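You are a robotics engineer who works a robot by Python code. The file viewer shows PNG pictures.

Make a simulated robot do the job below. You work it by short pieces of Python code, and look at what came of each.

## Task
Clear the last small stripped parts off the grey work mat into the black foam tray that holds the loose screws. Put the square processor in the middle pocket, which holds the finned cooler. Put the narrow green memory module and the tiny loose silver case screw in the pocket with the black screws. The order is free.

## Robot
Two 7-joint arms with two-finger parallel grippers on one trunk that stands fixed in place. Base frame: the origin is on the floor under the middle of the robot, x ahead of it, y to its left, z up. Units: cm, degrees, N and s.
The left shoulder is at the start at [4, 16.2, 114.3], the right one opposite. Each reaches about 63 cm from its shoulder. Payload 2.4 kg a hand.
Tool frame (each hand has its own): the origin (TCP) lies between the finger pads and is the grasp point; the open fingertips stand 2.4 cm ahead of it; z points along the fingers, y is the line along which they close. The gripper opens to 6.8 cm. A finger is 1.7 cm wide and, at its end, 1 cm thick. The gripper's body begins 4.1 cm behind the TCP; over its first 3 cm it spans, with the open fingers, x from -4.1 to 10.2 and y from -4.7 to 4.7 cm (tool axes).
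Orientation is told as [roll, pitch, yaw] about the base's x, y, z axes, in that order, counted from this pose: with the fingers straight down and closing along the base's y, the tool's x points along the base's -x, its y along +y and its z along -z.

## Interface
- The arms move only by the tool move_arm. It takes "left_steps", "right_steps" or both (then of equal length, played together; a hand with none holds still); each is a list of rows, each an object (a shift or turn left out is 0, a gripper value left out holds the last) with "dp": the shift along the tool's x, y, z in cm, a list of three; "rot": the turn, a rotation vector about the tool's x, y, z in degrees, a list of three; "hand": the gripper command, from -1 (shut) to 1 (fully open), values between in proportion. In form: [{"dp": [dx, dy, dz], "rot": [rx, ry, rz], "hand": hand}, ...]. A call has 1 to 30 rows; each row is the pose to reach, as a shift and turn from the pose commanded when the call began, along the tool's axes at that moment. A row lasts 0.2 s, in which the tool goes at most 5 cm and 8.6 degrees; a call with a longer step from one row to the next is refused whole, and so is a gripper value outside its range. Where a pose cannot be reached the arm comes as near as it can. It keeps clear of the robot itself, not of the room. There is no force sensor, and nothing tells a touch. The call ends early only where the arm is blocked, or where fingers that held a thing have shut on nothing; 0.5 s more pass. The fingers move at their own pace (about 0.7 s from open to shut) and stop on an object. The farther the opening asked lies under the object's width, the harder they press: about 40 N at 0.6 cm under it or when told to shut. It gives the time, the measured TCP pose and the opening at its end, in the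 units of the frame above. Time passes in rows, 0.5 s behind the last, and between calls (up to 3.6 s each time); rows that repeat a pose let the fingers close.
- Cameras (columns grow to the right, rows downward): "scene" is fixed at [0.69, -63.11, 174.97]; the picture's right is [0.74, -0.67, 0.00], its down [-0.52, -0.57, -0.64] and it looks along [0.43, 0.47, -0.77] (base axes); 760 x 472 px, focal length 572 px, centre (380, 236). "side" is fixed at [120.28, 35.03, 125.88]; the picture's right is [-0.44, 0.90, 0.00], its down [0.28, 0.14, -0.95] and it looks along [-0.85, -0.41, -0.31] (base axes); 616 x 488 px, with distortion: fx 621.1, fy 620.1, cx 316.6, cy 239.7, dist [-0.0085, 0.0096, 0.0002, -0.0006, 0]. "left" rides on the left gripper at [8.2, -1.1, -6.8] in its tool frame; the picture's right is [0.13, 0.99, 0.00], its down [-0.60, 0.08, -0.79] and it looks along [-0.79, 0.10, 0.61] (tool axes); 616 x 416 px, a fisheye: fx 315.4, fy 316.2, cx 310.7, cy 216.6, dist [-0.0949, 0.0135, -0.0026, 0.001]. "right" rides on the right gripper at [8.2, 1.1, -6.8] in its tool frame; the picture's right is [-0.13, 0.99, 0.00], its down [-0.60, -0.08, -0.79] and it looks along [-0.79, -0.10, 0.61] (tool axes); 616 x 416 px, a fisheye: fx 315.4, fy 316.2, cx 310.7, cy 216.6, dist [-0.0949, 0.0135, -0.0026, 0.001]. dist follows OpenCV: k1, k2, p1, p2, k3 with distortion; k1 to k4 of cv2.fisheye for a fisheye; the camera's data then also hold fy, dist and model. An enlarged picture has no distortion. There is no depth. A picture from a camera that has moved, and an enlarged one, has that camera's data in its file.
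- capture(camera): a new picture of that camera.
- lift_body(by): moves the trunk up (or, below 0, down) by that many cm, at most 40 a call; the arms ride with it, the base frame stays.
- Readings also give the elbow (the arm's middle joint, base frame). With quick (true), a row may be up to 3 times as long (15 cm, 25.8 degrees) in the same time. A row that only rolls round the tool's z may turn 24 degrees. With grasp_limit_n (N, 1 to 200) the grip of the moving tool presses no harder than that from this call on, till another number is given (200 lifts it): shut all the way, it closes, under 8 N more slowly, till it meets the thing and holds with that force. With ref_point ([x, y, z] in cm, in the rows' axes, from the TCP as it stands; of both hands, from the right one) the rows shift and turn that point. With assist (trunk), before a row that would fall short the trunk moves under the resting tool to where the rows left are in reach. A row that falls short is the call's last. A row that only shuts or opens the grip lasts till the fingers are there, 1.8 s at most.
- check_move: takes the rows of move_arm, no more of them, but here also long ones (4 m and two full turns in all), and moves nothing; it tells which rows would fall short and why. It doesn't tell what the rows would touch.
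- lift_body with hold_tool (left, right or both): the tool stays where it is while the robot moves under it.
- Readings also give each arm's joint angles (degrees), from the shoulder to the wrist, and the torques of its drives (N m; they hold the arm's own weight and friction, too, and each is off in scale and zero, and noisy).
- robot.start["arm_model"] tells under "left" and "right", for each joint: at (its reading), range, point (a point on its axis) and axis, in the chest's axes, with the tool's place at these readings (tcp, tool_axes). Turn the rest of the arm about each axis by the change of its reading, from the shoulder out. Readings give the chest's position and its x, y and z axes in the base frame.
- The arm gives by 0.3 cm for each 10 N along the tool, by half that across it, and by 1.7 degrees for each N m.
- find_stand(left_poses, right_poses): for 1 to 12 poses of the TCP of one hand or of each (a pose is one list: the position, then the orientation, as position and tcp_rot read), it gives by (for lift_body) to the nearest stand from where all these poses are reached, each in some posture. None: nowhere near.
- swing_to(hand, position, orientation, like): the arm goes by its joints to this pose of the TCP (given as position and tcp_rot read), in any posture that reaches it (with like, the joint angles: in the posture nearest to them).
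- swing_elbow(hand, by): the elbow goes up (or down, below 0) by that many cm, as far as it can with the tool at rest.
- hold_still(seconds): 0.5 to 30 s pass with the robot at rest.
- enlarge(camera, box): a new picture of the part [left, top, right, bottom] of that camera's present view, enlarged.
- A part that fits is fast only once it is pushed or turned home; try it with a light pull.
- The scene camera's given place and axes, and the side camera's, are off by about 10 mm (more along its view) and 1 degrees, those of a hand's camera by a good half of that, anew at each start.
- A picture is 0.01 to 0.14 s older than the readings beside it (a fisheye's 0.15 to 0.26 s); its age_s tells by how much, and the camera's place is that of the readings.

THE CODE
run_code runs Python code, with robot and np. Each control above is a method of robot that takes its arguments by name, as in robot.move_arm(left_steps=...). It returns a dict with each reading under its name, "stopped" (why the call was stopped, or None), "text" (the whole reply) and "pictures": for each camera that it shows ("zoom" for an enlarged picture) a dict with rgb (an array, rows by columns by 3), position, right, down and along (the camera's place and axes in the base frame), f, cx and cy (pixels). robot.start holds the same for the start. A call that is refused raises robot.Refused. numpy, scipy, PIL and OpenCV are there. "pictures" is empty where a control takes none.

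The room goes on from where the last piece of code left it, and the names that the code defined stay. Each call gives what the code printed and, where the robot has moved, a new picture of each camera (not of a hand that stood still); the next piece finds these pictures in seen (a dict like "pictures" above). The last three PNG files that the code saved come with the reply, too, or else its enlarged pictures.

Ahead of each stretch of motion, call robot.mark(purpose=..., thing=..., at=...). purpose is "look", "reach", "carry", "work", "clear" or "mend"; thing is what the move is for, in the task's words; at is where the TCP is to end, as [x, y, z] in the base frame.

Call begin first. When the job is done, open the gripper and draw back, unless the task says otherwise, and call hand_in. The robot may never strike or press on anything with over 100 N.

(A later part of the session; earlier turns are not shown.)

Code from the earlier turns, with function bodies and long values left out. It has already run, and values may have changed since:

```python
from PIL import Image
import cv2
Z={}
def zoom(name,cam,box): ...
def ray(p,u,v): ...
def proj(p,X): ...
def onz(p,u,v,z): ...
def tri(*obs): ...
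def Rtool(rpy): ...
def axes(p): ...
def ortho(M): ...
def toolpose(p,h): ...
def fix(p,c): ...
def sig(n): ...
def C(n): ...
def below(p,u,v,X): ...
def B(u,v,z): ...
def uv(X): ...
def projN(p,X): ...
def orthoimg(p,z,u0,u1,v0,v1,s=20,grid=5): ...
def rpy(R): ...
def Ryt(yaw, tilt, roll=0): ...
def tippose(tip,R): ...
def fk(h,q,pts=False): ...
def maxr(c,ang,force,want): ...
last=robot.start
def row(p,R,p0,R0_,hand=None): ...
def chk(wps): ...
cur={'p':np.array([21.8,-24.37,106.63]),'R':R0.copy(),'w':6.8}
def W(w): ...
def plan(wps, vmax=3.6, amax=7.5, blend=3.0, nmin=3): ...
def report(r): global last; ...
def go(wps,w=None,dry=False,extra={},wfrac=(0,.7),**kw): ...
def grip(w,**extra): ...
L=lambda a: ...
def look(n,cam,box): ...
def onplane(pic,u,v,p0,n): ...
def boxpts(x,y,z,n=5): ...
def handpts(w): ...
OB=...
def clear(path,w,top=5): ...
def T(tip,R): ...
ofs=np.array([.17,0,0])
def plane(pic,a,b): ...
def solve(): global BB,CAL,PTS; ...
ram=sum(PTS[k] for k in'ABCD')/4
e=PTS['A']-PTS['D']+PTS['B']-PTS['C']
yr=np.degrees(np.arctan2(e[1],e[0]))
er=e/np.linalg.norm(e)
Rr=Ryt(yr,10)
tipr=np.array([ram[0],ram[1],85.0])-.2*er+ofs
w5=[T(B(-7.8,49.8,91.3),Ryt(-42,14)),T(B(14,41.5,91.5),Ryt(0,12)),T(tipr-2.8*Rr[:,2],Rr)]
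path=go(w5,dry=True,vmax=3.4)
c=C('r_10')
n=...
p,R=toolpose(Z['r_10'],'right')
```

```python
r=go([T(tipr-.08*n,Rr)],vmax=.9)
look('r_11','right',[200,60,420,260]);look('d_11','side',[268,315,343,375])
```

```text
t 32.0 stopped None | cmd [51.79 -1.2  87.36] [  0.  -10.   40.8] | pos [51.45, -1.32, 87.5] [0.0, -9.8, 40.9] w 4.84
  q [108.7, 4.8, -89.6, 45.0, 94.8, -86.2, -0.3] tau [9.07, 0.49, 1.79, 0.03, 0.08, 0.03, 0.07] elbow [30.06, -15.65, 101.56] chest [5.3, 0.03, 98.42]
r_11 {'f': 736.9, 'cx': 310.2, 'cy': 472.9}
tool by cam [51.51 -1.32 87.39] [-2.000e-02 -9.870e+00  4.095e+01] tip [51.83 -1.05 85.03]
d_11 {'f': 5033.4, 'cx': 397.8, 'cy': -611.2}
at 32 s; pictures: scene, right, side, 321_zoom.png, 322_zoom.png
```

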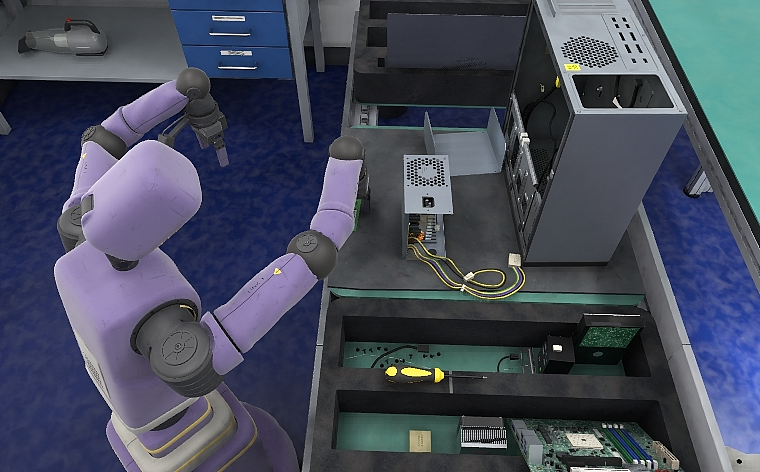

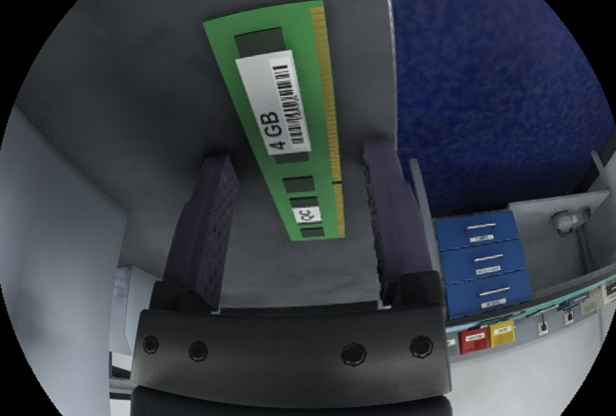

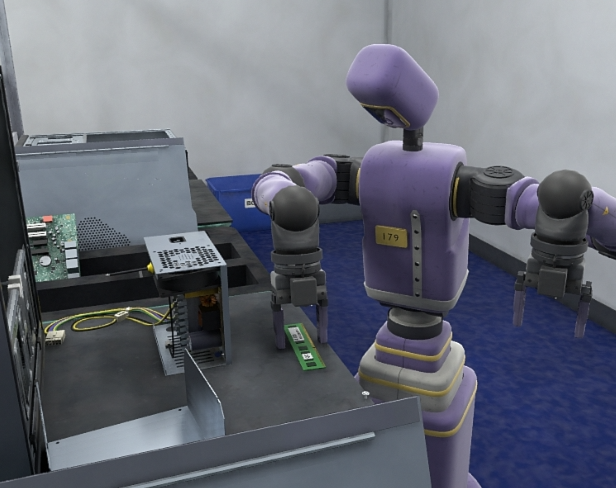

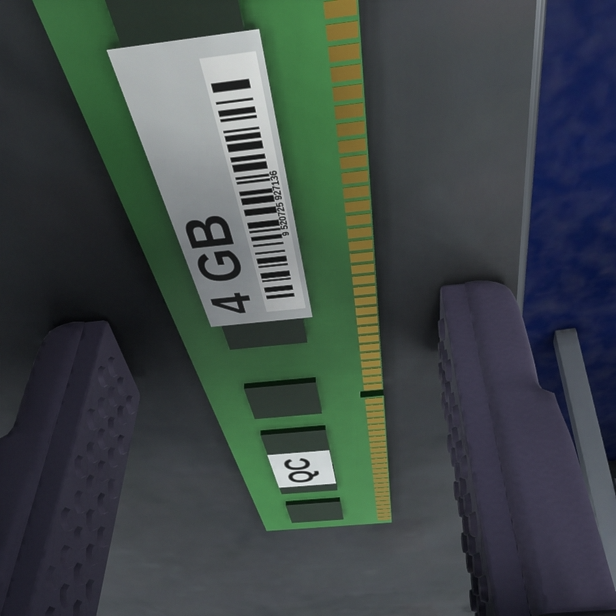

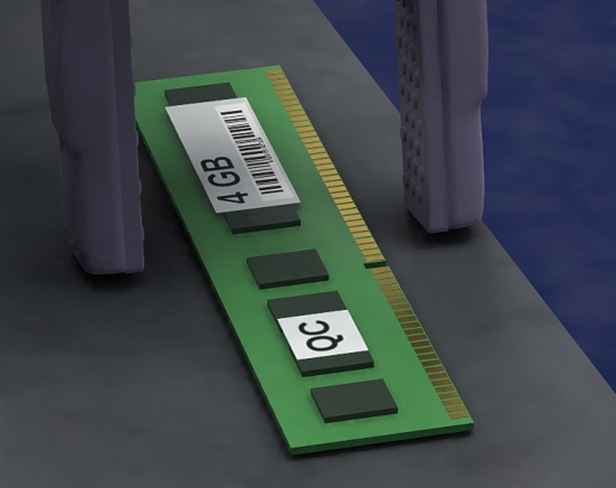

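```python
Z['r_11f']=seen['right'];c=C('r_11');cf=C('r_11f');p,R=toolpose(Z['r_11'],'right')
for z in(84.9,85.0,85.1,85.2):
    a=onz(c,392,522,z);b=onz(c,267,530,z);cc=onz(cf,203,22,z);l=onz(c,33,0,z);d=onz(c,358,0,z)
    print(z,a.round(2),b.round(2),cc.round(2),'len',np.linalg.norm(b-cc).round(2),'lat',[float(round((x-ram)@n,2)) for x in(a,b,l,d)])
print('tip lat',(p+2.4*R[:,2]-ram)@n)
for u,v,y in((143,271,-2.46),(429,233,2.46),(406,207,2.46)):
    X=onplane(C('d_11'),u,v,p+R@[-.8 if v!=207 else .8,0,0],R[:,0]);print(X.round(2),(R.T@(X-p)).round(2))
```

```text
84.9 [56.34  4.91 84.9 ] [58.32  2.62 84.9 ] [48.15 -6.21 84.9 ] len 13.47 lat [1.46, -1.57, -1.62, 1.41]
85.0 [56.17  4.76 85.  ] [58.13  2.5  85.  ] [48.1  -6.21 85.  ] len 13.28 lat [1.46, -1.53, -1.58, 1.41]
85.1 [56.    4.61 85.1 ] [57.93  2.39 85.1 ] [48.04 -6.2  85.1 ] len 13.1 lat [1.46, -1.49, -1.54, 1.41]
85.2 [55.83  4.46 85.2 ] [57.73  2.27 85.2 ] [47.99 -6.2  85.2 ] len 12.91 lat [1.46, -1.45, -1.5, 1.41]
tip lat -0.09803267297312619
[54.04 -2.39 85.17] [-0.8  -2.47  2.4 ]
[50.75  1.39 85.17] [-0.8   2.55  2.4 ]
[49.56  0.37 84.87] [0.8  2.55 2.42]
at 32 s; pictures: none, as the robot has not moved
```

```python
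p1=cur['p']+[0,0,-.12]
r=robot.move_arm(right_steps=[row(p1,cur['R'],cur['p'],cur['R']),row(p1,cur['R'],cur['p'],cur['R'],-1)],grasp_limit_n=10);cur['p']=p1;report(r)
look('r_12','right',[200,60,420,260]);look('d_12','side',[268,315,343,375])
```

```text
t 33.8 stopped None | cmd [51.79 -1.2  87.24] [  0.  -10.   40.8] | pos [51.47, -1.35, 87.5] [-0.1, -9.7, 41.0] w 2.94
  q [108.7, 4.5, -89.5, 44.5, 94.7, -86.4, -0.8] tau [7.34, 0.02, 1.28, 0.33, 0.22, -0.12, 0.04] elbow [30.72, -15.48, 101.29] chest [5.3, 0.03, 98.42]
r_12 {'f': 736.9, 'cx': 310.2, 'cy': 472.9}
tool by cam [51.41 -1.24 87.51] [-0.06 -9.71 41.24] tip [51.72 -0.98 85.14]
d_12 {'f': 5033.4, 'cx': 397.8, 'cy': -611.2}
at 34 s; pictures: scene, right, side, 325_zoom.png, 326_zoom.png
```

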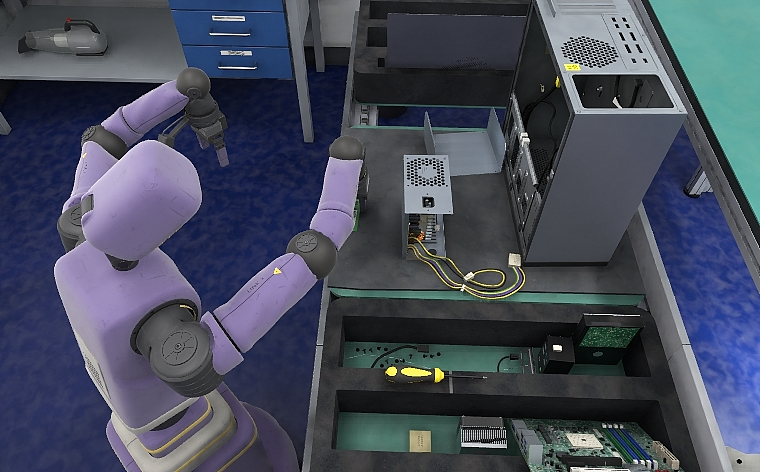

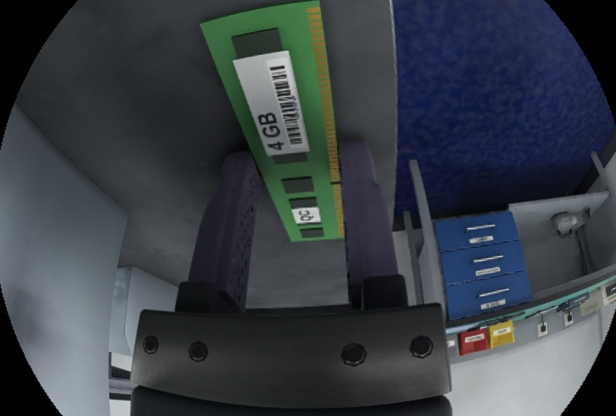

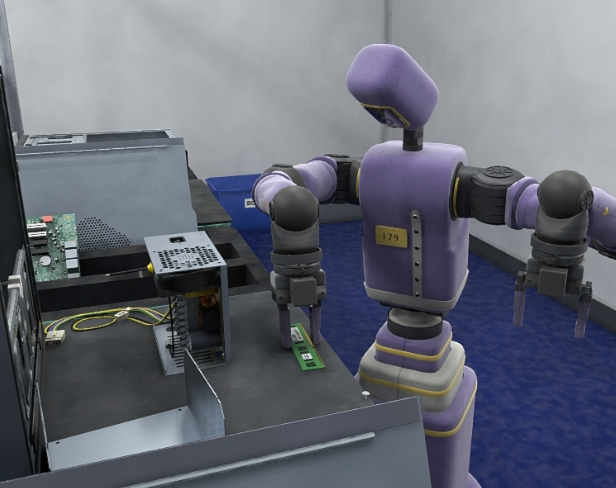

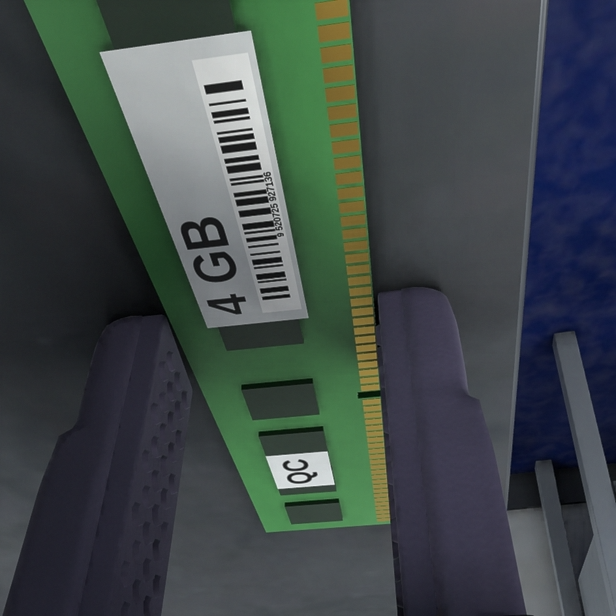

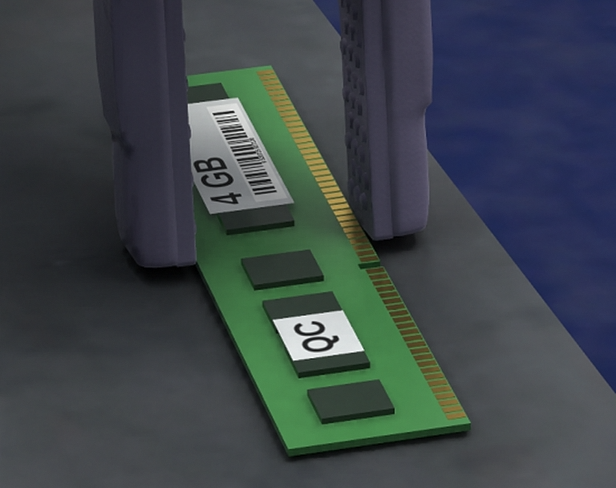

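```python
OB['cables']=((13.5,23),(48.5,70),(84,89.5))
_hp=handpts
def handpts(w):
    d=_hp(w)
    if HOLD:
        X=boxpts((-6.5,7),(-1.5,1.5),(-.2,.2),7)@Ryt(0,10)+[0,0,2.4];d['ram']=X
    return d
HOLD=True
Rq=Ryt(-45,10)
w6=[T(tipr-3.5*Rr[:,2]-1.0*er,Rr),T(B(16,41,90.5),Ryt(3,10)),T(B(5.6,50,90.5),Ryt(-36,10)),T(B(5.15,58.7,89)+ofs,Rq),T(B(5.15,58.7,85)+ofs,Rq)]
path=go(w6,dry=True,vmax=2.6,amax=6);clear(path,3.0,8)
robot.mark(purpose='carry',thing='narrow green memory module',at=L(T(B(5.15,58.7,74.5),Rq)[0]))
r=go(w6,vmax=2.6,amax=6)
look('r_13','right',[130,0,470,260]);look('s_13','scene',[310,240,600,440])
```

```text
23 rows every row is in reach
23 rows [(('ram', 'mat'), (0.38, 0)), (('finger', 'mat'), (0.43, 0)), (('ram', 'cables'), (0.8, 13)), (('ram', 'psu'), (1.86, 8)), (('finger', 'wallmat'), (2.4, 22)), (('finger', 'div1'), (2.62, 22)), (('finger', 'cables'), (2.75, 14)), (('finger', 'driver'), (3.34, 22))]
t 39.6 stopped None | cmd [ 45.02 -37.57  87.36] [  0. -10. -45.] | pos [44.75, -37.62, 87.31] [-0.2, -10.1, -44.9] w 2.94
  q [115.8, 60.9, -99.4, 68.8, 87.3, -89.9, 52.1] tau [7.99, -1.66, 3.51, -0.04, -0.03, 0.04, 0.03] elbow [20.19, -35.85, 101.42] chest [5.19, 0.02, 98.59]
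r_13 {'f': 360.7, 'cx': 336.9, 'cy': 480.0}
tool by cam [ 44.83 -37.7   87.32] [ -0.19 -10.05 -44.87] tip [ 45.12 -38.    84.95]
s_13 {'f': 1348.6, 'cx': 203.0, 'cy': -9.4}
at 40 s; pictures: scene, right, side, 331_zoom.png, 332_zoom.png
```

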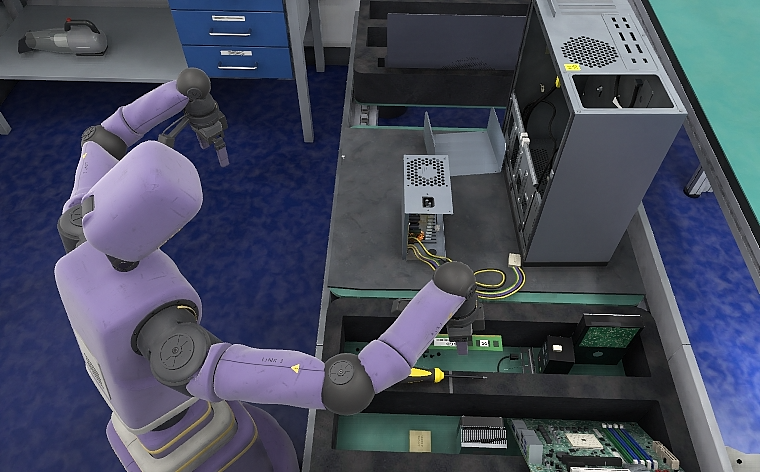

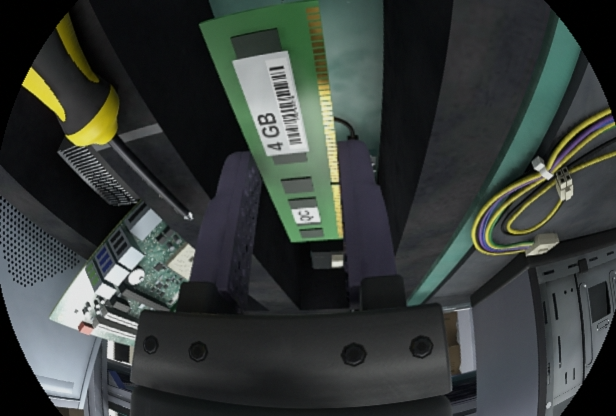

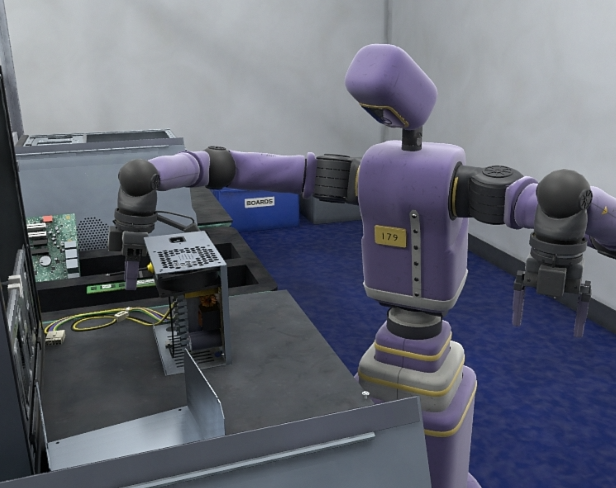

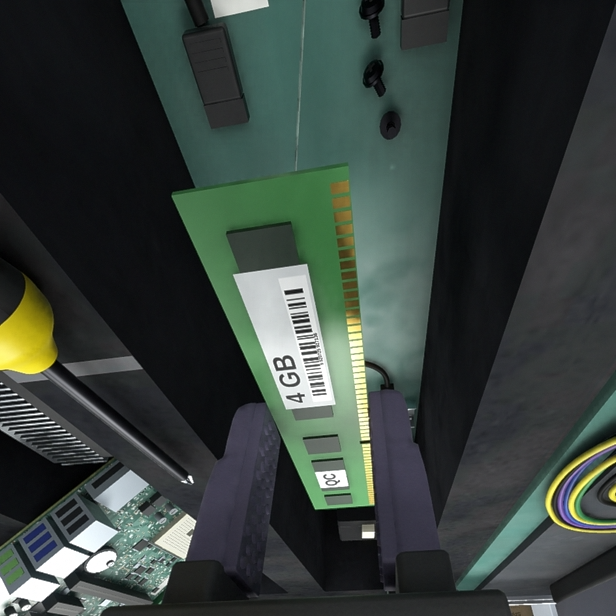

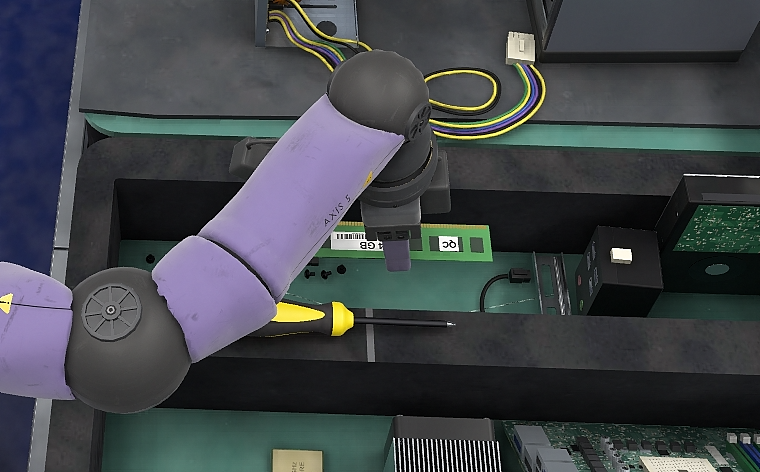

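```python
c=C('r_13')
print('walls',[uv(onz(c,u,v,74.25)) for u,v in((121,0),(193,186),(463,0),(420,400))],[uv(onz(c,u,v,84.15)) for u,v in((132,357),(0,168),(585,100))])
print('plug',[uv(onz(c,u,v,74.9)) for u,v in((224,26),(248,121))],'screw',uv(onz(c,363,75,74.5)),uv(onz(c,359,8,74.5)),'cable',uv(onz(c,366,361,74.45)))
print('bs',tri((C('s_p1'),394,232),(C('r_p1'),283,382),(c,390,124)))
p,R=toolpose(Z['r_13'],'right');tz=(p+2.4*R[:,2])[2]
print('ram',[uv(onz(c,u,v,tz-.05)) for u,v in((172,195),(349,166),(314,509))],'tip',uv(p+2.4*R[:,2]))
print('cable by scene',uv(onz(C('s_p1'),617,295,74.45)),uv(onz(C('r_p1'),120,462,74.45)))
w7=[T(B(5.15,58.7,74.5)+ofs,Rq)]
clear(go(w7,dry=True,vmax=1.5),4.0,8)
```

```text
walls [array([-0.  , 51.89, 74.25]), array([-7.000e-02,  5.658e+01,  7.425e+01]), array([10.15, 53.14, 74.25]), array([10.35, 71.45, 74.25])] [array([1.000e-02, 5.644e+01, 8.415e+01]), array([ 0.38, 52.14, 84.15]), array([10.19, 52.51, 84.15])]
plug [array([ 2.98, 52.63, 74.9 ]), array([ 2.98, 54.75, 74.9 ])] screw [ 7.07 54.25 74.5 ] [ 7.03 52.86 74.5 ] cable [ 6.54 66.88 74.45]
bs (array([ 44.89, -33.56,  74.79]), [0.03, 0.07, 0.07])
ram [array([ 3.46, 52.61, 84.9 ]), array([ 6.45, 52.59, 84.9 ]), array([ 3.47, 66.08, 84.9 ])] tip [ 5.04 58.77 84.95]
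cable by scene [ 5.19 66.59 74.45] [ 3.71 67.05 74.45]
9 rows every row is in reach
9 rows [(('ram', 'floor'), (-0.03, 8)), (('finger', 'floor'), (0.02, 8)), (('slider', 'wallmat'), (1.29, 8)), (('body', 'wallmat'), (1.35, 8)), (('slider', 'div1'), (1.51, 4)), (('finger', 'wallmat'), (1.55, 8)), (('body', 'div1'), (1.57, 5)), (('body', 'driver'), (1.67, 5))]
at 40 s; pictures: scene, side
```

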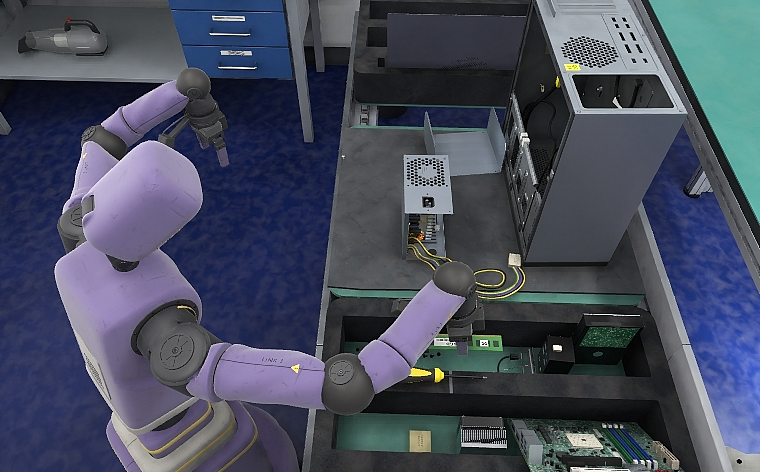

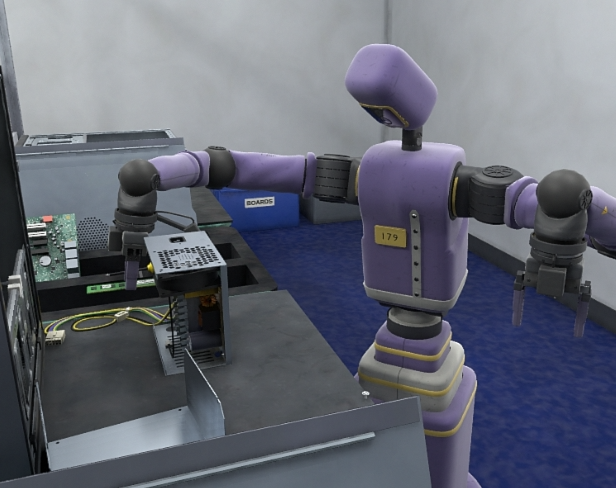

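```python
r=go([T(B(5.2,58.65,74.47)+ofs,Rq)],vmax=1.5)
look('r_14','right',[130,0,470,260]);look('s_14','scene',[310,240,600,440])
```

```text
t 41.8 stopped None | cmd [ 45.02 -37.5   76.83] [  0. -10. -45.] | pos [44.84, -37.51, 76.89] [-0.2, -10.1, -44.9] w 2.94
  q [99.8, 61.0, -100.4, 69.3, 85.0, -73.3, 54.9] tau [8.45, 0.04, 3.43, -0.22, 0.0, 0.02, 0.01] elbow [20.45, -35.99, 97.42] chest [5.19, 0.01, 98.59]
r_14 {'f': 360.7, 'cx': 336.9, 'cy': 480.0}
tool by cam [ 44.87 -37.71  76.93] [ -0.18  -9.99 -44.79] tip [ 45.16 -38.01  74.56]
s_14 {'f': 1348.6, 'cx': 203.0, 'cy': -9.4}
at 42 s; pictures: scene, right, side, 338_zoom.png, 339_zoom.png
```

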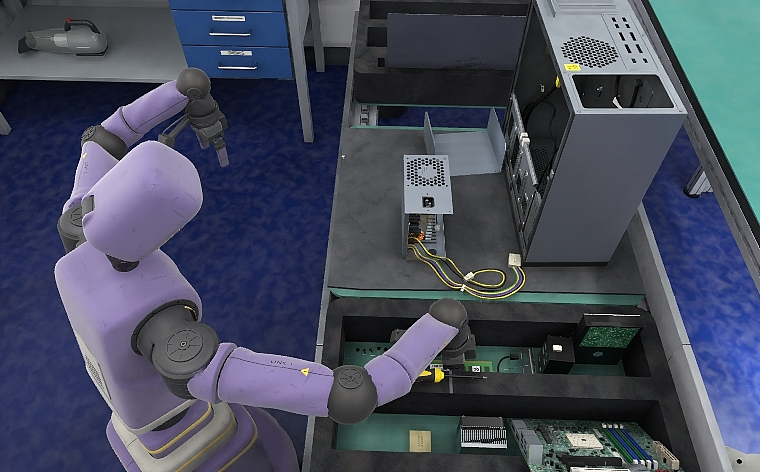

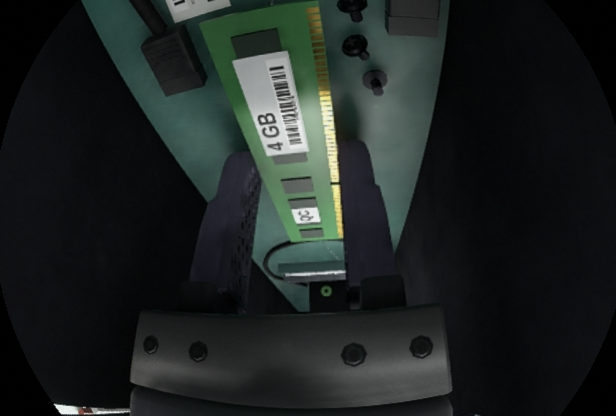

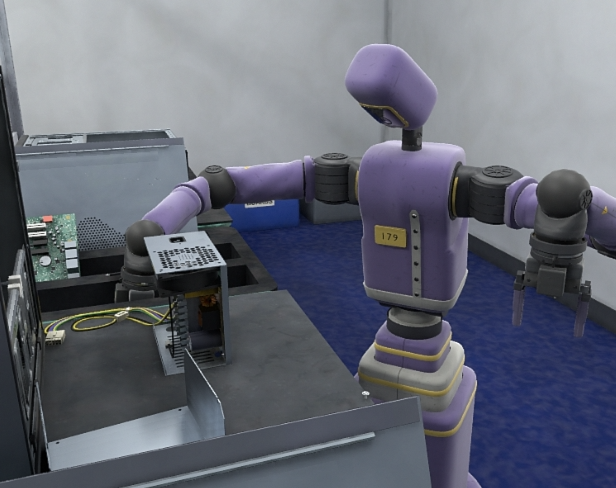

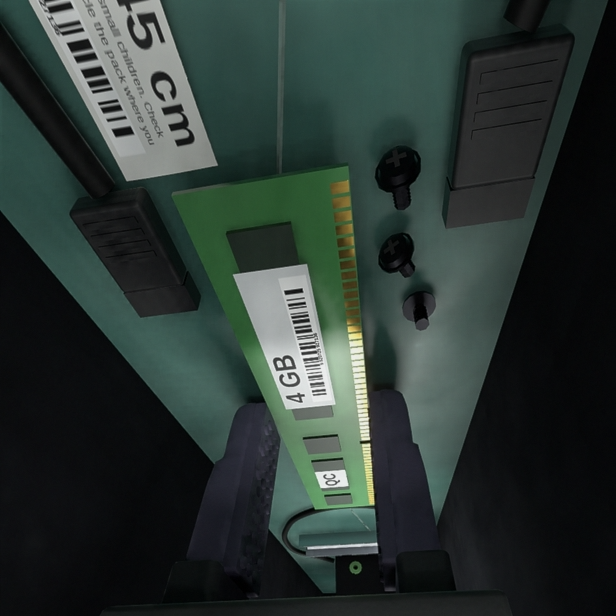

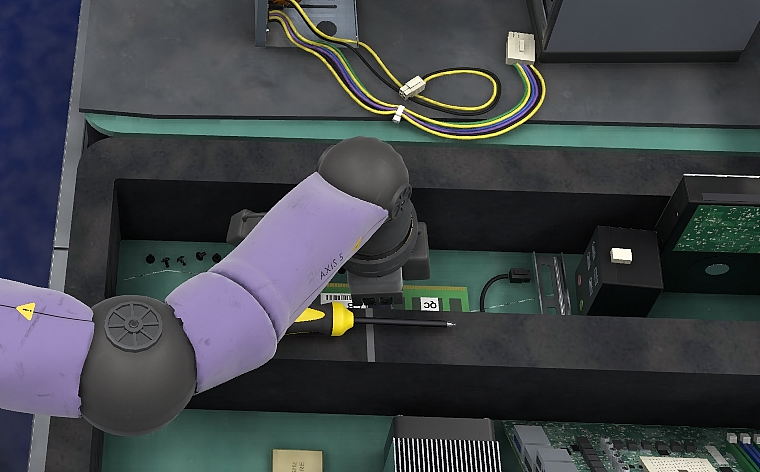

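```python
fl=tri((C('r_14'),217,165),(C('r_13'),269,6),(C('r_p1'),253,305));print(fl,uv(fl[0]))
HOLD=False
if fl[0][2]>74.0:
    up=T(B(5.2,58.2,87.5)+ofs,Rq)
    robot.mark(purpose='clear',thing='narrow green memory module',at=L(up[0]))
    r=grip(3.8)
    if r['right_gripper_width']>3.6:
        r=go([T(B(5.2,58.65,82)+ofs,Rq),up],vmax=2.6)
look('s_15','scene',[310,240,600,440]);look('s_scr2','scene',[314,120,394,180]);look('l_scr','left',[100,235,190,320])
```

```text
(array([ 40.17, -34.  ,  74.38]), [0.06, 0.06, 0.03]) [ 4.36 52.45 74.38]
t 42.4 stopped None | cmd [ 45.02 -37.5   76.83] [  0. -10. -45.] | pos [44.78, -37.47, 76.99] [-0.3, -9.9, -44.8] w 3.83
  q [99.8, 61.1, -100.4, 69.6, 85.0, -73.4, 55.0] tau [8.07, -0.21, 3.33, -0.44, -0.01, 0.06, -0.01] elbow [20.38, -35.96, 97.38] chest [5.18, 0.02, 98.59]
t 44.5 stopped None | cmd [ 44.71 -37.18  89.86] [  0. -10. -45.] | pos [44.54, -37.04, 89.89] [-0.3, -9.9, -44.8] w 3.83
  q [118.0, 60.3, -96.8, 68.9, 86.8, -94.6, 52.3] tau [7.67, -1.47, 3.27, 0.04, -0.04, 0.06, 0.05] elbow [20.13, -35.68, 102.14] chest [5.18, 0.02, 98.6]
s_15 {'f': 1348.6, 'cx': 203.0, 'cy': -9.4}
s_scr2 {'f': 4495.4, 'cx': 584.5, 'cy': 912.5}
l_scr {'f': 1256.5, 'cx': 1130.2, 'cy': -7.9}
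at 44 s; pictures: scene, right, side, 344_zoom.png, 345_zoom.png, 346_zoom.png
```

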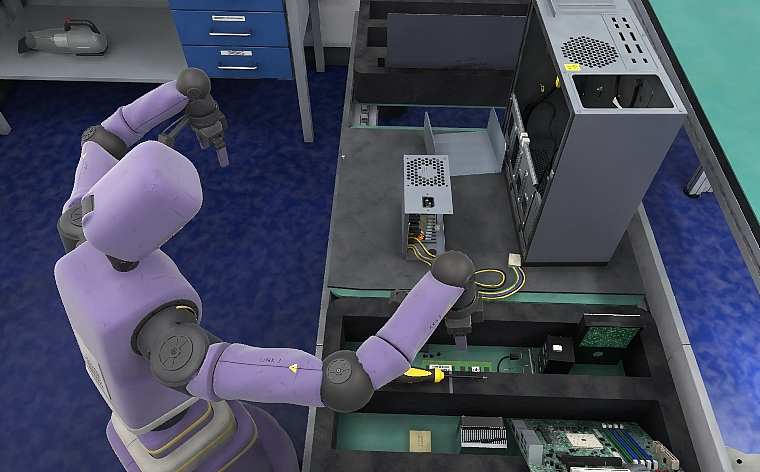

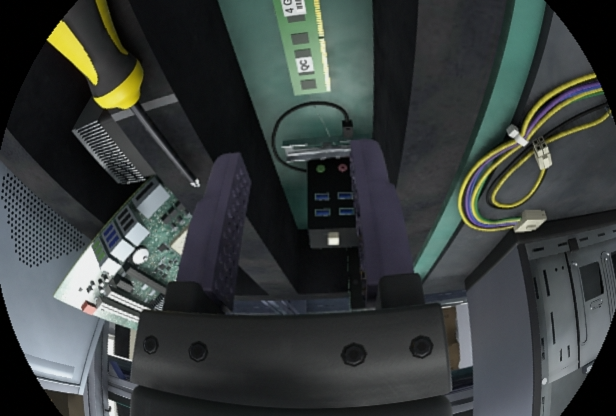

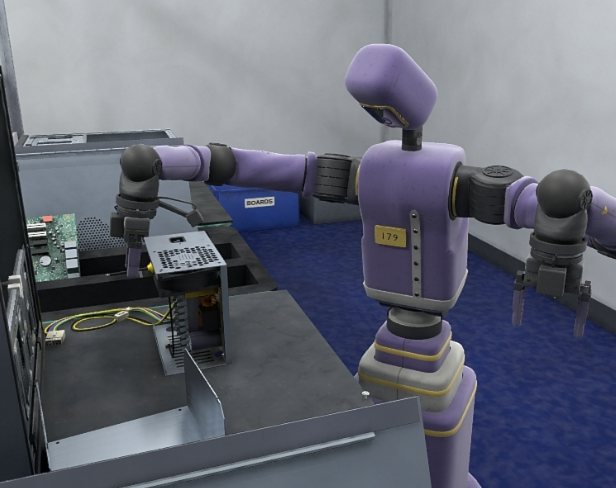

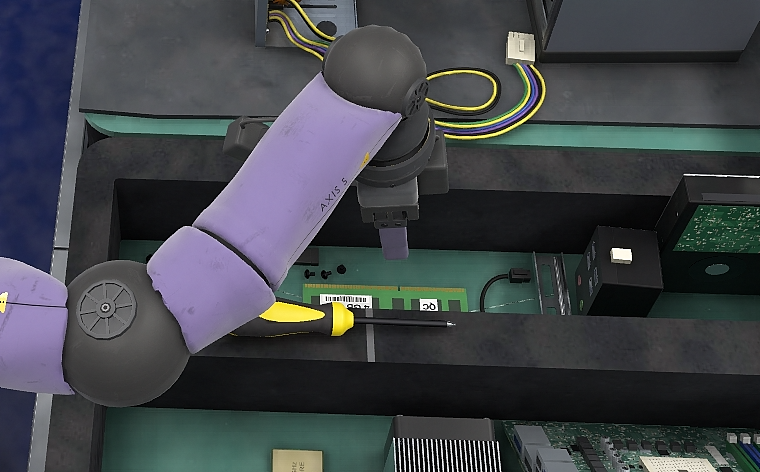

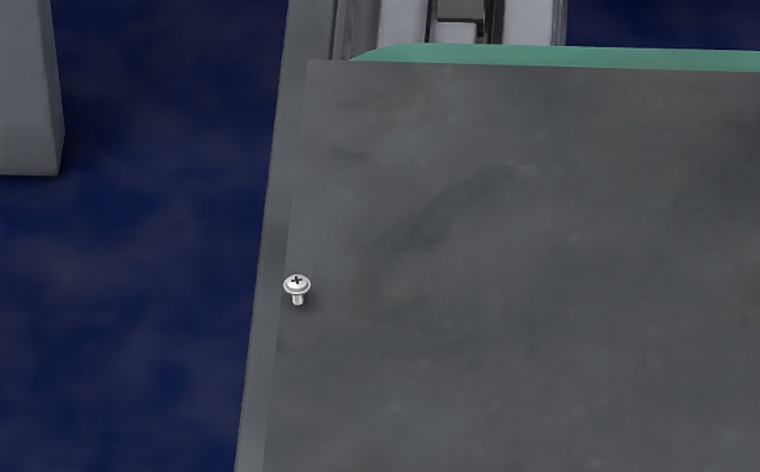

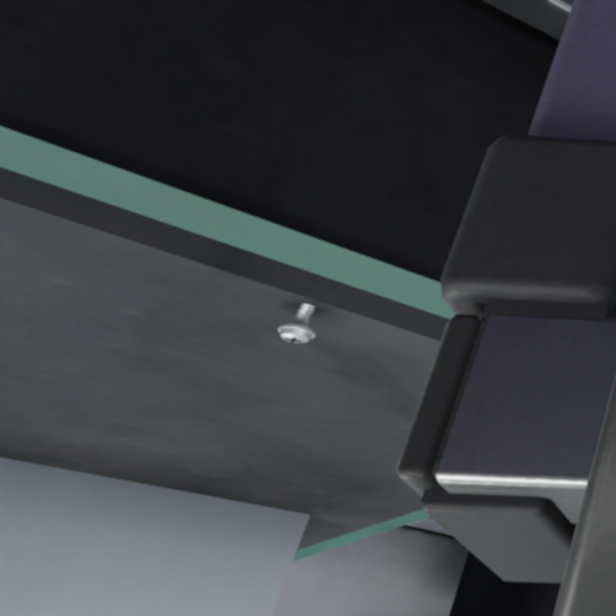

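```python
print('mat edge',uv(onz(C('s_scr2'),307,59,84.87)),uv(onz(C('s_scr2'),262,471,84.87)),uv(onz(C('d_10'),520,460,84.87)),uv(onz(C('d_10'),167,0,84.87)))
print(tri((C('s_scr2'),297,280),(C('d_screw'),305,181),(C('l_scr'),294,342)))
Hh=tri((C('s_screw'),372,215),(C('d_screw'),304,203),(C('l_scr'),297,332));print('flange',Hh, 104/9431*np.linalg.norm(Hh[0]-Z['d_screw']['position']))
Hh=Hh[0]
OB['mat']=((14.5,60),(33.3,95),(70,84.9));OB['rail']=((-60,120),(27,34),(60,76))
def handpts(w):
    d=_hp(w);d['cam']=boxpts((6.6,10.9),(-1,3.2),(-9.8,-4.6));d['bracket']=boxpts((3,9),(-.6,2),(-11,-7.5));return d
Rs=Ryt(20,55)
ps=Hh-Rs@[.42,0,2.03]
print(ps,ps+2.4*Rs[:,2],np.linalg.norm(ps-16.6*Rs[:,2]-[6.75,-16.1,98.2]))
ofs2=np.array([.3,.08,.1])
pre=ps-3.2*Rs[:,2]+[0,0,.8]+ofs2
w8=[T(B(5.8,53,91),Ryt(-40,11)),T(B(16,40,92.5),Ryt(-12,25)),T(B(35,33.5,92),Ryt(12,45)),(pre,Rs)]
clear(go(w8,dry=True,vmax=3.3),3.8,8)
clear(go(w8+[(ps+ofs2,Rs)],dry=True,vmax=3.3)[-1:],2.2,8)
```

```text
mat edge [61.76 33.55 84.87] [44.21 33.66 84.87] [52.55 33.62 84.87] [20.76 33.65 84.87]
(array([60.25, 11.95, 85.74]), [0.02, 0.03, 0.03])
flange (array([60.24, 11.94, 85.53]), [0.04, 0.02, 0.05]) 0.8373665966914383
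[58.90377913 11.45365538 87.03840402] [60.75118185 12.12605498 85.66182058] 45.5817408560168
20 rows every row is in reach
20 rows [(('finger', 'cables'), (2.47, 4)), (('finger', 'mat'), (2.8, 19)), (('finger', 'driver'), (2.91, 0)), (('cam', 'mat'), (3.47, 19)), (('finger', 'shaft'), (3.78, 0)), (('finger', 'wallmat'), (4.05, 0)), (('finger', 'div1'), (4.26, 0)), (('bracket', 'mat'), (5.25, 19))]
21 rows every row is in reach
1 rows [(('finger', 'mat'), (0.17, 0)), (('cam', 'mat'), (1.88, 0)), (('body', 'mat'), (2.95, 0)), (('slider', 'mat'), (3.1, 0)), (('bracket', 'mat'), (3.49, 0)), (('cam', 'rail'), (4.85, 0)), (('wrist', 'mat'), (5.11, 0)), (('box', 'mat'), (6.23, 0))]
at 44 s; pictures: scene, side
```

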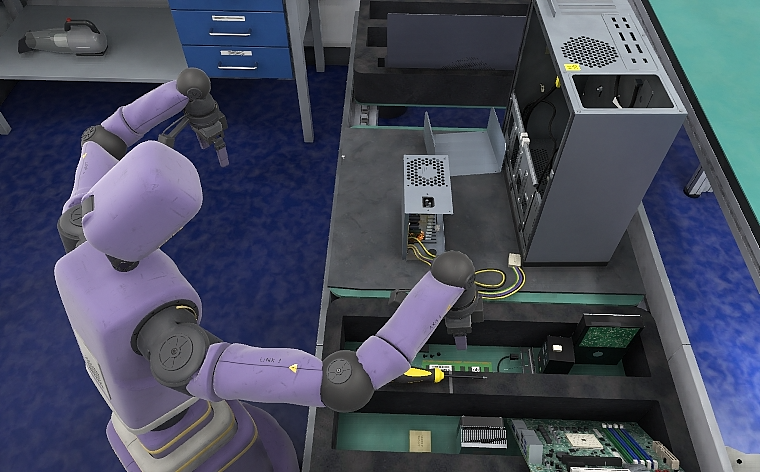

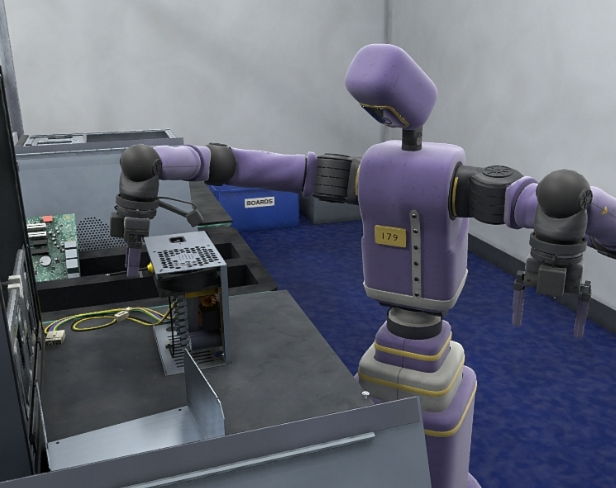

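```python
Rs=Ryt(20,60)
ps=Hh-Rs@[.40,0,2.0]
print(ps,np.linalg.norm(ps-16.6*Rs[:,2]-[6.75,-16.1,98.2]))
pre=ps-3.0*Rs[:,2]+[0,0,1.2]+ofs2
w8=[T(B(5.8,53,91),Ryt(-40,11)),T(B(16,40,92.5),Ryt(-12,27)),T(B(35,33.2,92.3),Ryt(12,49)),(pre,Rs)]
clear(go(w8+[(ps+ofs2,Rs)],dry=True,vmax=3.3),2.4,5)
robot.mark(purpose='reach',thing='tiny loose silver case screw',at=L(ps))
r=go(w8,w=2.2,vmax=3.3)
look('r_16','right',[230,70,370,220]);look('d_16','side',[322,340,412,412]);look('s_16','scene',[300,125,390,181])
```

```text
[58.80034316 11.41600776 86.87641016] 44.78051135478617
21 rows every row is in reach
21 rows [(('finger', 'mat'), (0.14, 20)), (('cam', 'mat'), (1.81, 20)), (('body', 'mat'), (2.39, 20)), (('slider', 'mat'), (2.67, 20)), (('finger', 'cables'), (2.71, 4))]
t 49.4 stopped None | cmd [56.66 10.61 89.68] [ -0. -60.  20.] | pos [56.29, 10.54, 89.78] [-0.4, -59.8, 20.3] w 2.11
  q [106.6, -0.9, -99.4, 64.6, 44.7, -48.3, 69.2] tau [10.43, 0.53, 3.41, -0.75, -0.32, 0.28, -0.02] elbow [30.32, -13.47, 100.06] chest [5.31, 0.16, 98.48]
r_16 {'f': 1139.3, 'cx': 353.9, 'cy': 603.4}
tool by cam [56.21 10.61 89.88] [ -0.56 -59.87  20.48] tip [58.16 11.31 88.68]
d_16 {'f': 4191.6, 'cx': -32.6, 'cy': -678.3}
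s_16 {'f': 4816.6, 'cx': 675.0, 'cy': 935.6}
at 49 s; pictures: scene, right, side, 354_zoom.png, 355_zoom.png, 356_zoom.png
```

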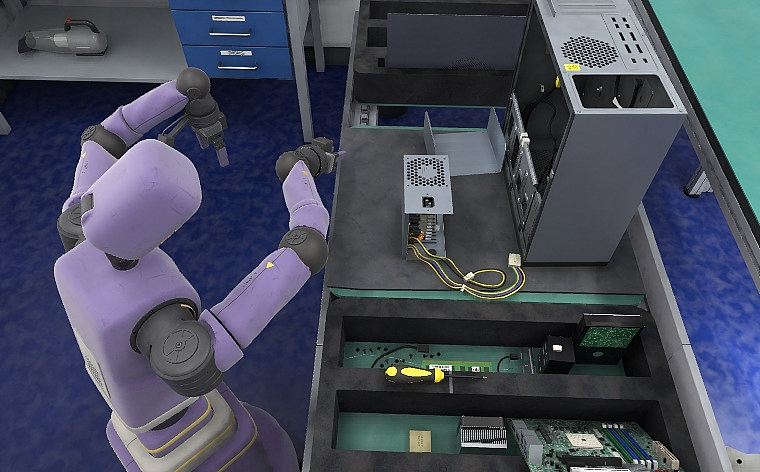

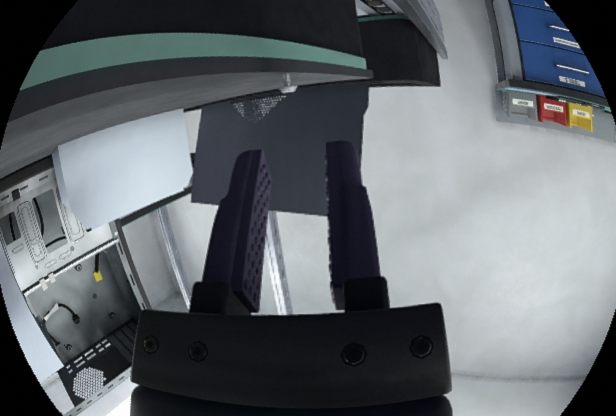

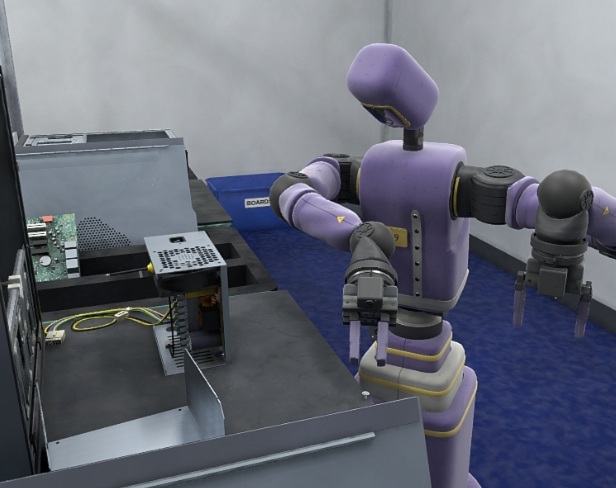

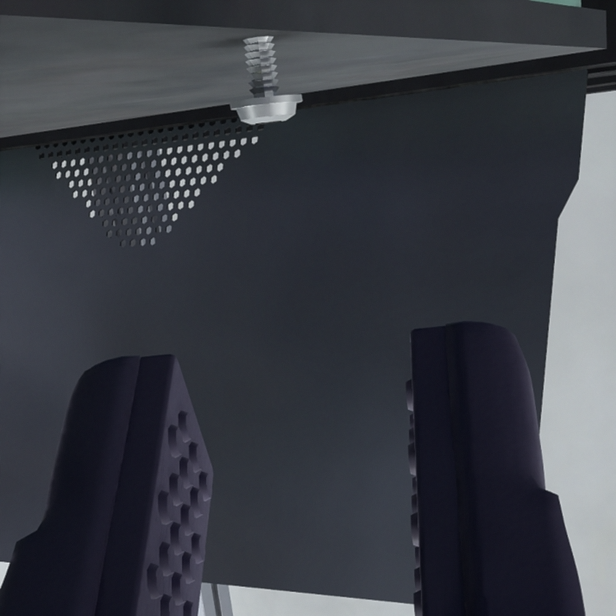

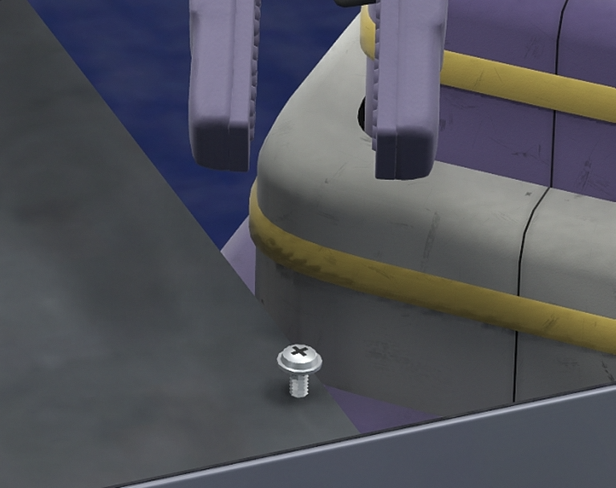

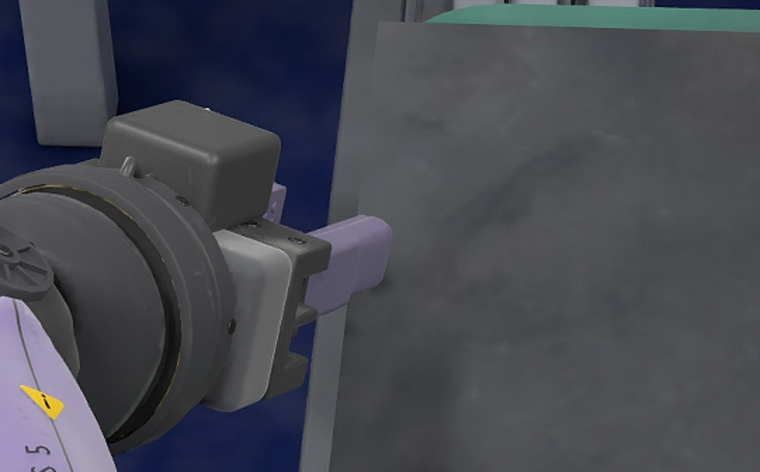

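```python
p,R=toolpose(Z['r_16'],'right');h=2.11/2+.06
for pt in((.82,-h,2.4),(-.82,-h,2.4),(.82,h,2.4),(-.82,h,2.4)):
    print(pt,[proj(C(n_),p+R@pt).round(1) for n_ in('r_16','d_16','s_16')])
print([proj(C(n_),Hh).round(1) for n_ in('r_16','d_16')])
f1=tri((C('d_16'),248,123),(C('s_16'),362,214));f2=tri((C('d_16'),378,131),(C('s_16'),286,185));print(f1,f2)
mid=(f1[0]+f2[0])/2;pv=mid-R@[-.8,0,2.35];print('TCP by fixed cams',pv.round(2),'by readings',p.round(2),last['right_position'])
print('screw in tool (fixed cams)',(R.T@(Hh-pv)).round(2))
o,d=ray(C('r_16'),267,101);X=o+d*((Hh+(p-pv)-o)@d);print('screw in tool (hand cam)',(R.T@(X-p)).round(2))
for u,v in((173,355),(412,330)):print((R.T@(onplane(C('r_16'),u,v,p+R@[.85,0,0],R[:,0])-p)).round(2))
for u,v in((248,171),(376,179),(248,123),(378,131)):print((R.T@(onplane(C('d_16'),u,v,pv+R@[0,0,2.4],R[:,2])-pv)).round(2))
```

```text
(0.82, -1.115, 2.4) [array([176.9, 347.2]), array([250.2, 159.4]), array([347.9, 268.1])]
(-0.82, -1.115, 2.4) [array([214.9, 468.9]), array([249.7, 111.9]), array([360.7, 208.4])]
(0.82, 1.115, 2.4) [array([412.2, 324.5]), array([374.5, 165.8]), array([274.1, 241.4])]
(-0.82, 1.115, 2.4) [array([425.4, 451. ]), array([376.1, 118.2]), array([286.5, 181.9])]
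[array([283.3,  67.1]), array([299., 359.])]
(array([58.96, 10.4 , 89.18]), [0.01, 0.01]) (array([58.22, 12.58, 89.18]), [0.02, 0.02])
TCP by fixed cams [56.3  10.66 89.67] by readings [56.21 10.61 89.88] [56.29, 10.54, 89.78]
screw in tool (fixed cams) [ 1.5  -0.12  5.66]
screw in tool (hand cam) [ 1.43 -0.31  5.59]
[ 0.85 -1.13  2.25]
[0.85 1.11 2.28]
[ 0.75 -1.16  2.4 ]
[0.81 1.13 2.4 ]
[-0.91 -1.15  2.4 ]
[-0.86  1.14  2.4 ]
at 49 s; pictures: none, as the robot has not moved
```

```python
zoom('d_17','side',[325,262,415,408]);zoom('d_17b','side',[337,352,397,402]);zoom('l_17','left',[40,230,190,400])
def draw(nm,pts,fn):
    im=Z[nm]['rgb'].copy()
    for X in pts:
        q=proj(C(nm),X);cv2.circle(im,(int(round(q[0])),int(round(q[1]))),1,(255,0,0),-1)
    Image.fromarray(im).resize((im.shape[1]*3//2,im.shape[0]*3//2),Image.LANCZOS).save(fn)
pts=[pv+R@[x,y,z] for x in(-.85,.85) for y in(-1.14,1.14) for z in(2.4,0,-2.9)]+[pv+R@[-4.1,y,z] for y in(-1.7,1.7) for z in(-4.1,-8)]+[pv+R@[-1.92,y,-4.95] for y in(-2.85,2.85)]+[Hh]
draw('d_17',pts,'a.png');draw('d_17b',pts,'b.png');draw('l_17',pts,'c.png')
```

```text
d_17 {'f': 2069.8, 'cx': 129.8, 'cy': -74.6}
d_17b {'f': 6038.5, 'cx': -182.6, 'cy': -1093.7}
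l_17 {'f': 293.4, 'cx': 629.1, 'cy': -13.5}
at 49 s; pictures: a.png, b.png, c.png
```

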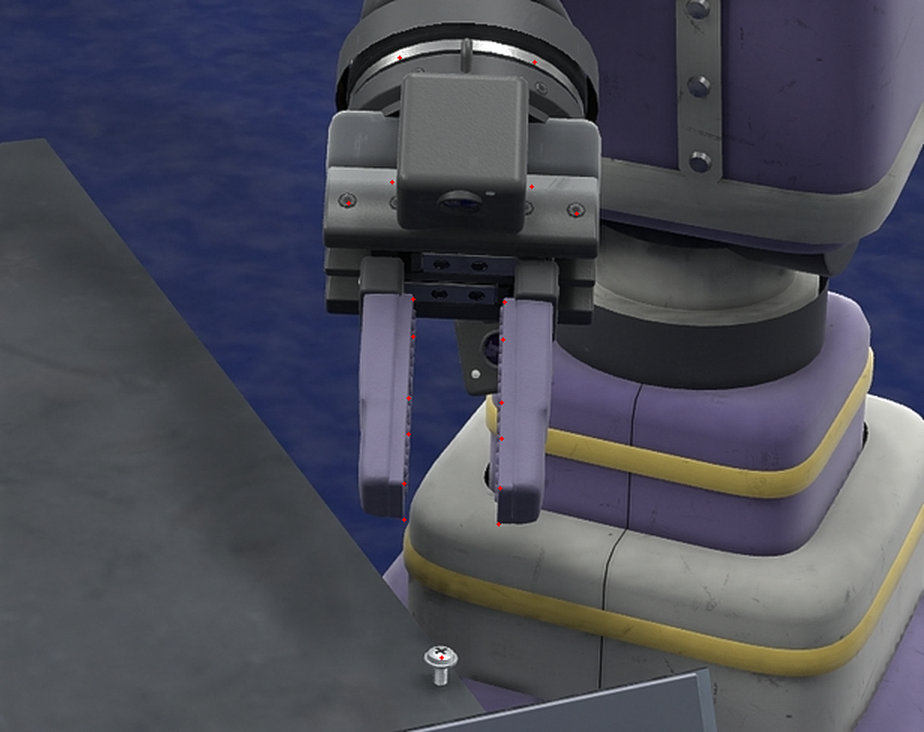

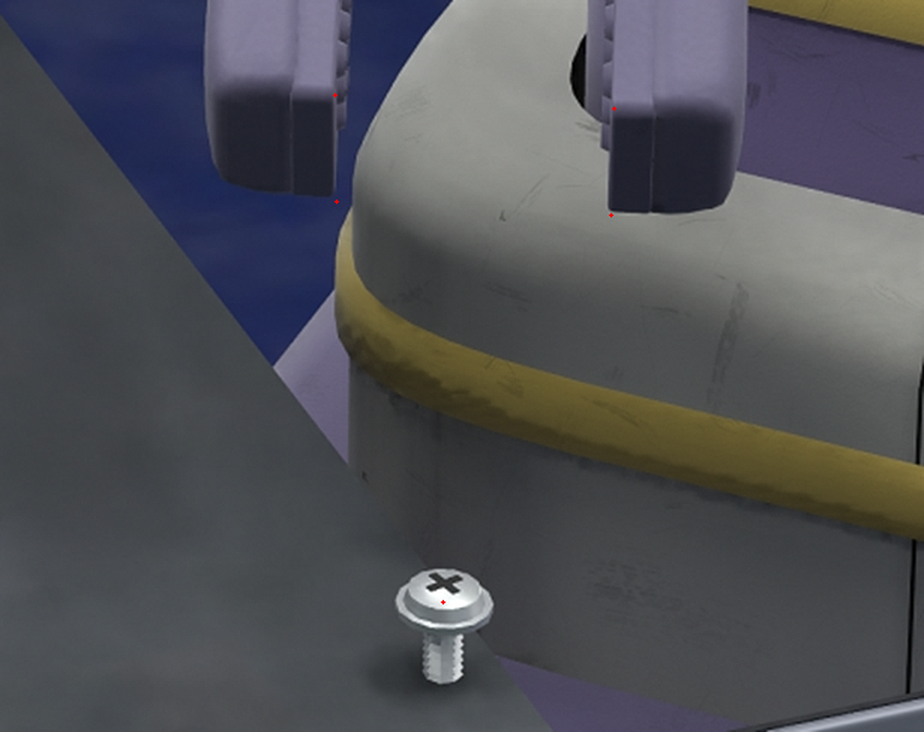

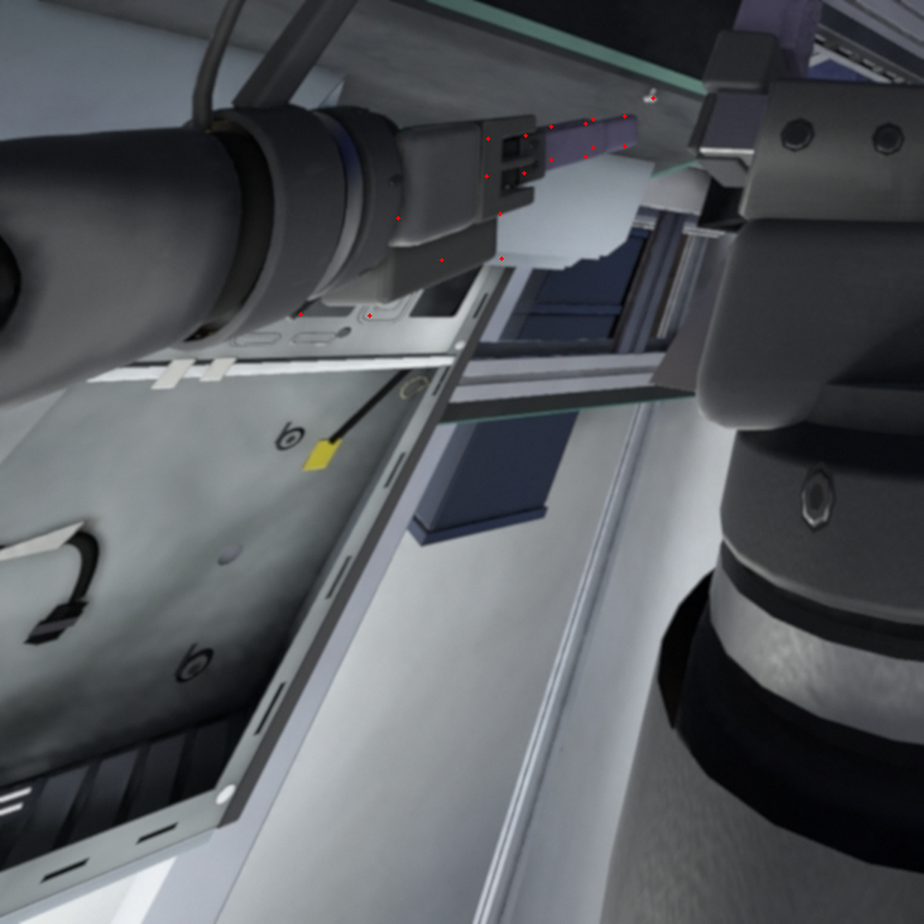

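```python
tgt=cur['p']+R@np.array([1.08,-.16,3.64])
r=go([(tgt,Rs)],vmax=.9)
look('r_18','right',[245,115,355,205]);look('d_18','side',[340,372,392,414]);look('l_18','left',[100,250,170,320])
```

```text
t 51.1 stopped None | cmd [59.17 11.34 86.92] [ -0. -60.  20.] | pos [58.95, 11.63, 86.85] [-0.4, -59.8, 20.2] w 2.11
  q [100.8, -9.6, -99.6, 44.0, 47.8, -39.0, 59.9] tau [10.66, 0.13, 2.46, -0.2, -0.34, 0.23, 0.06] elbow [29.82, -9.5, 97.74] chest [5.32, 0.19, 98.48]
r_18 {'f': 1659.5, 'cx': 369.3, 'cy': 623.4}
tool by cam [58.93 11.36 86.95] [ -0.64 -59.8   20.58] tip [60.88 12.07 85.74]
d_18 {'f': 7175.1, 'cx': -263.4, 'cy': -1531.0}
l_18 {'f': 1509.8, 'cx': 1358.0, 'cy': -112.3}
at 51 s; pictures: scene, right, side, 363_zoom.png, 364_zoom.png, 365_zoom.png
```

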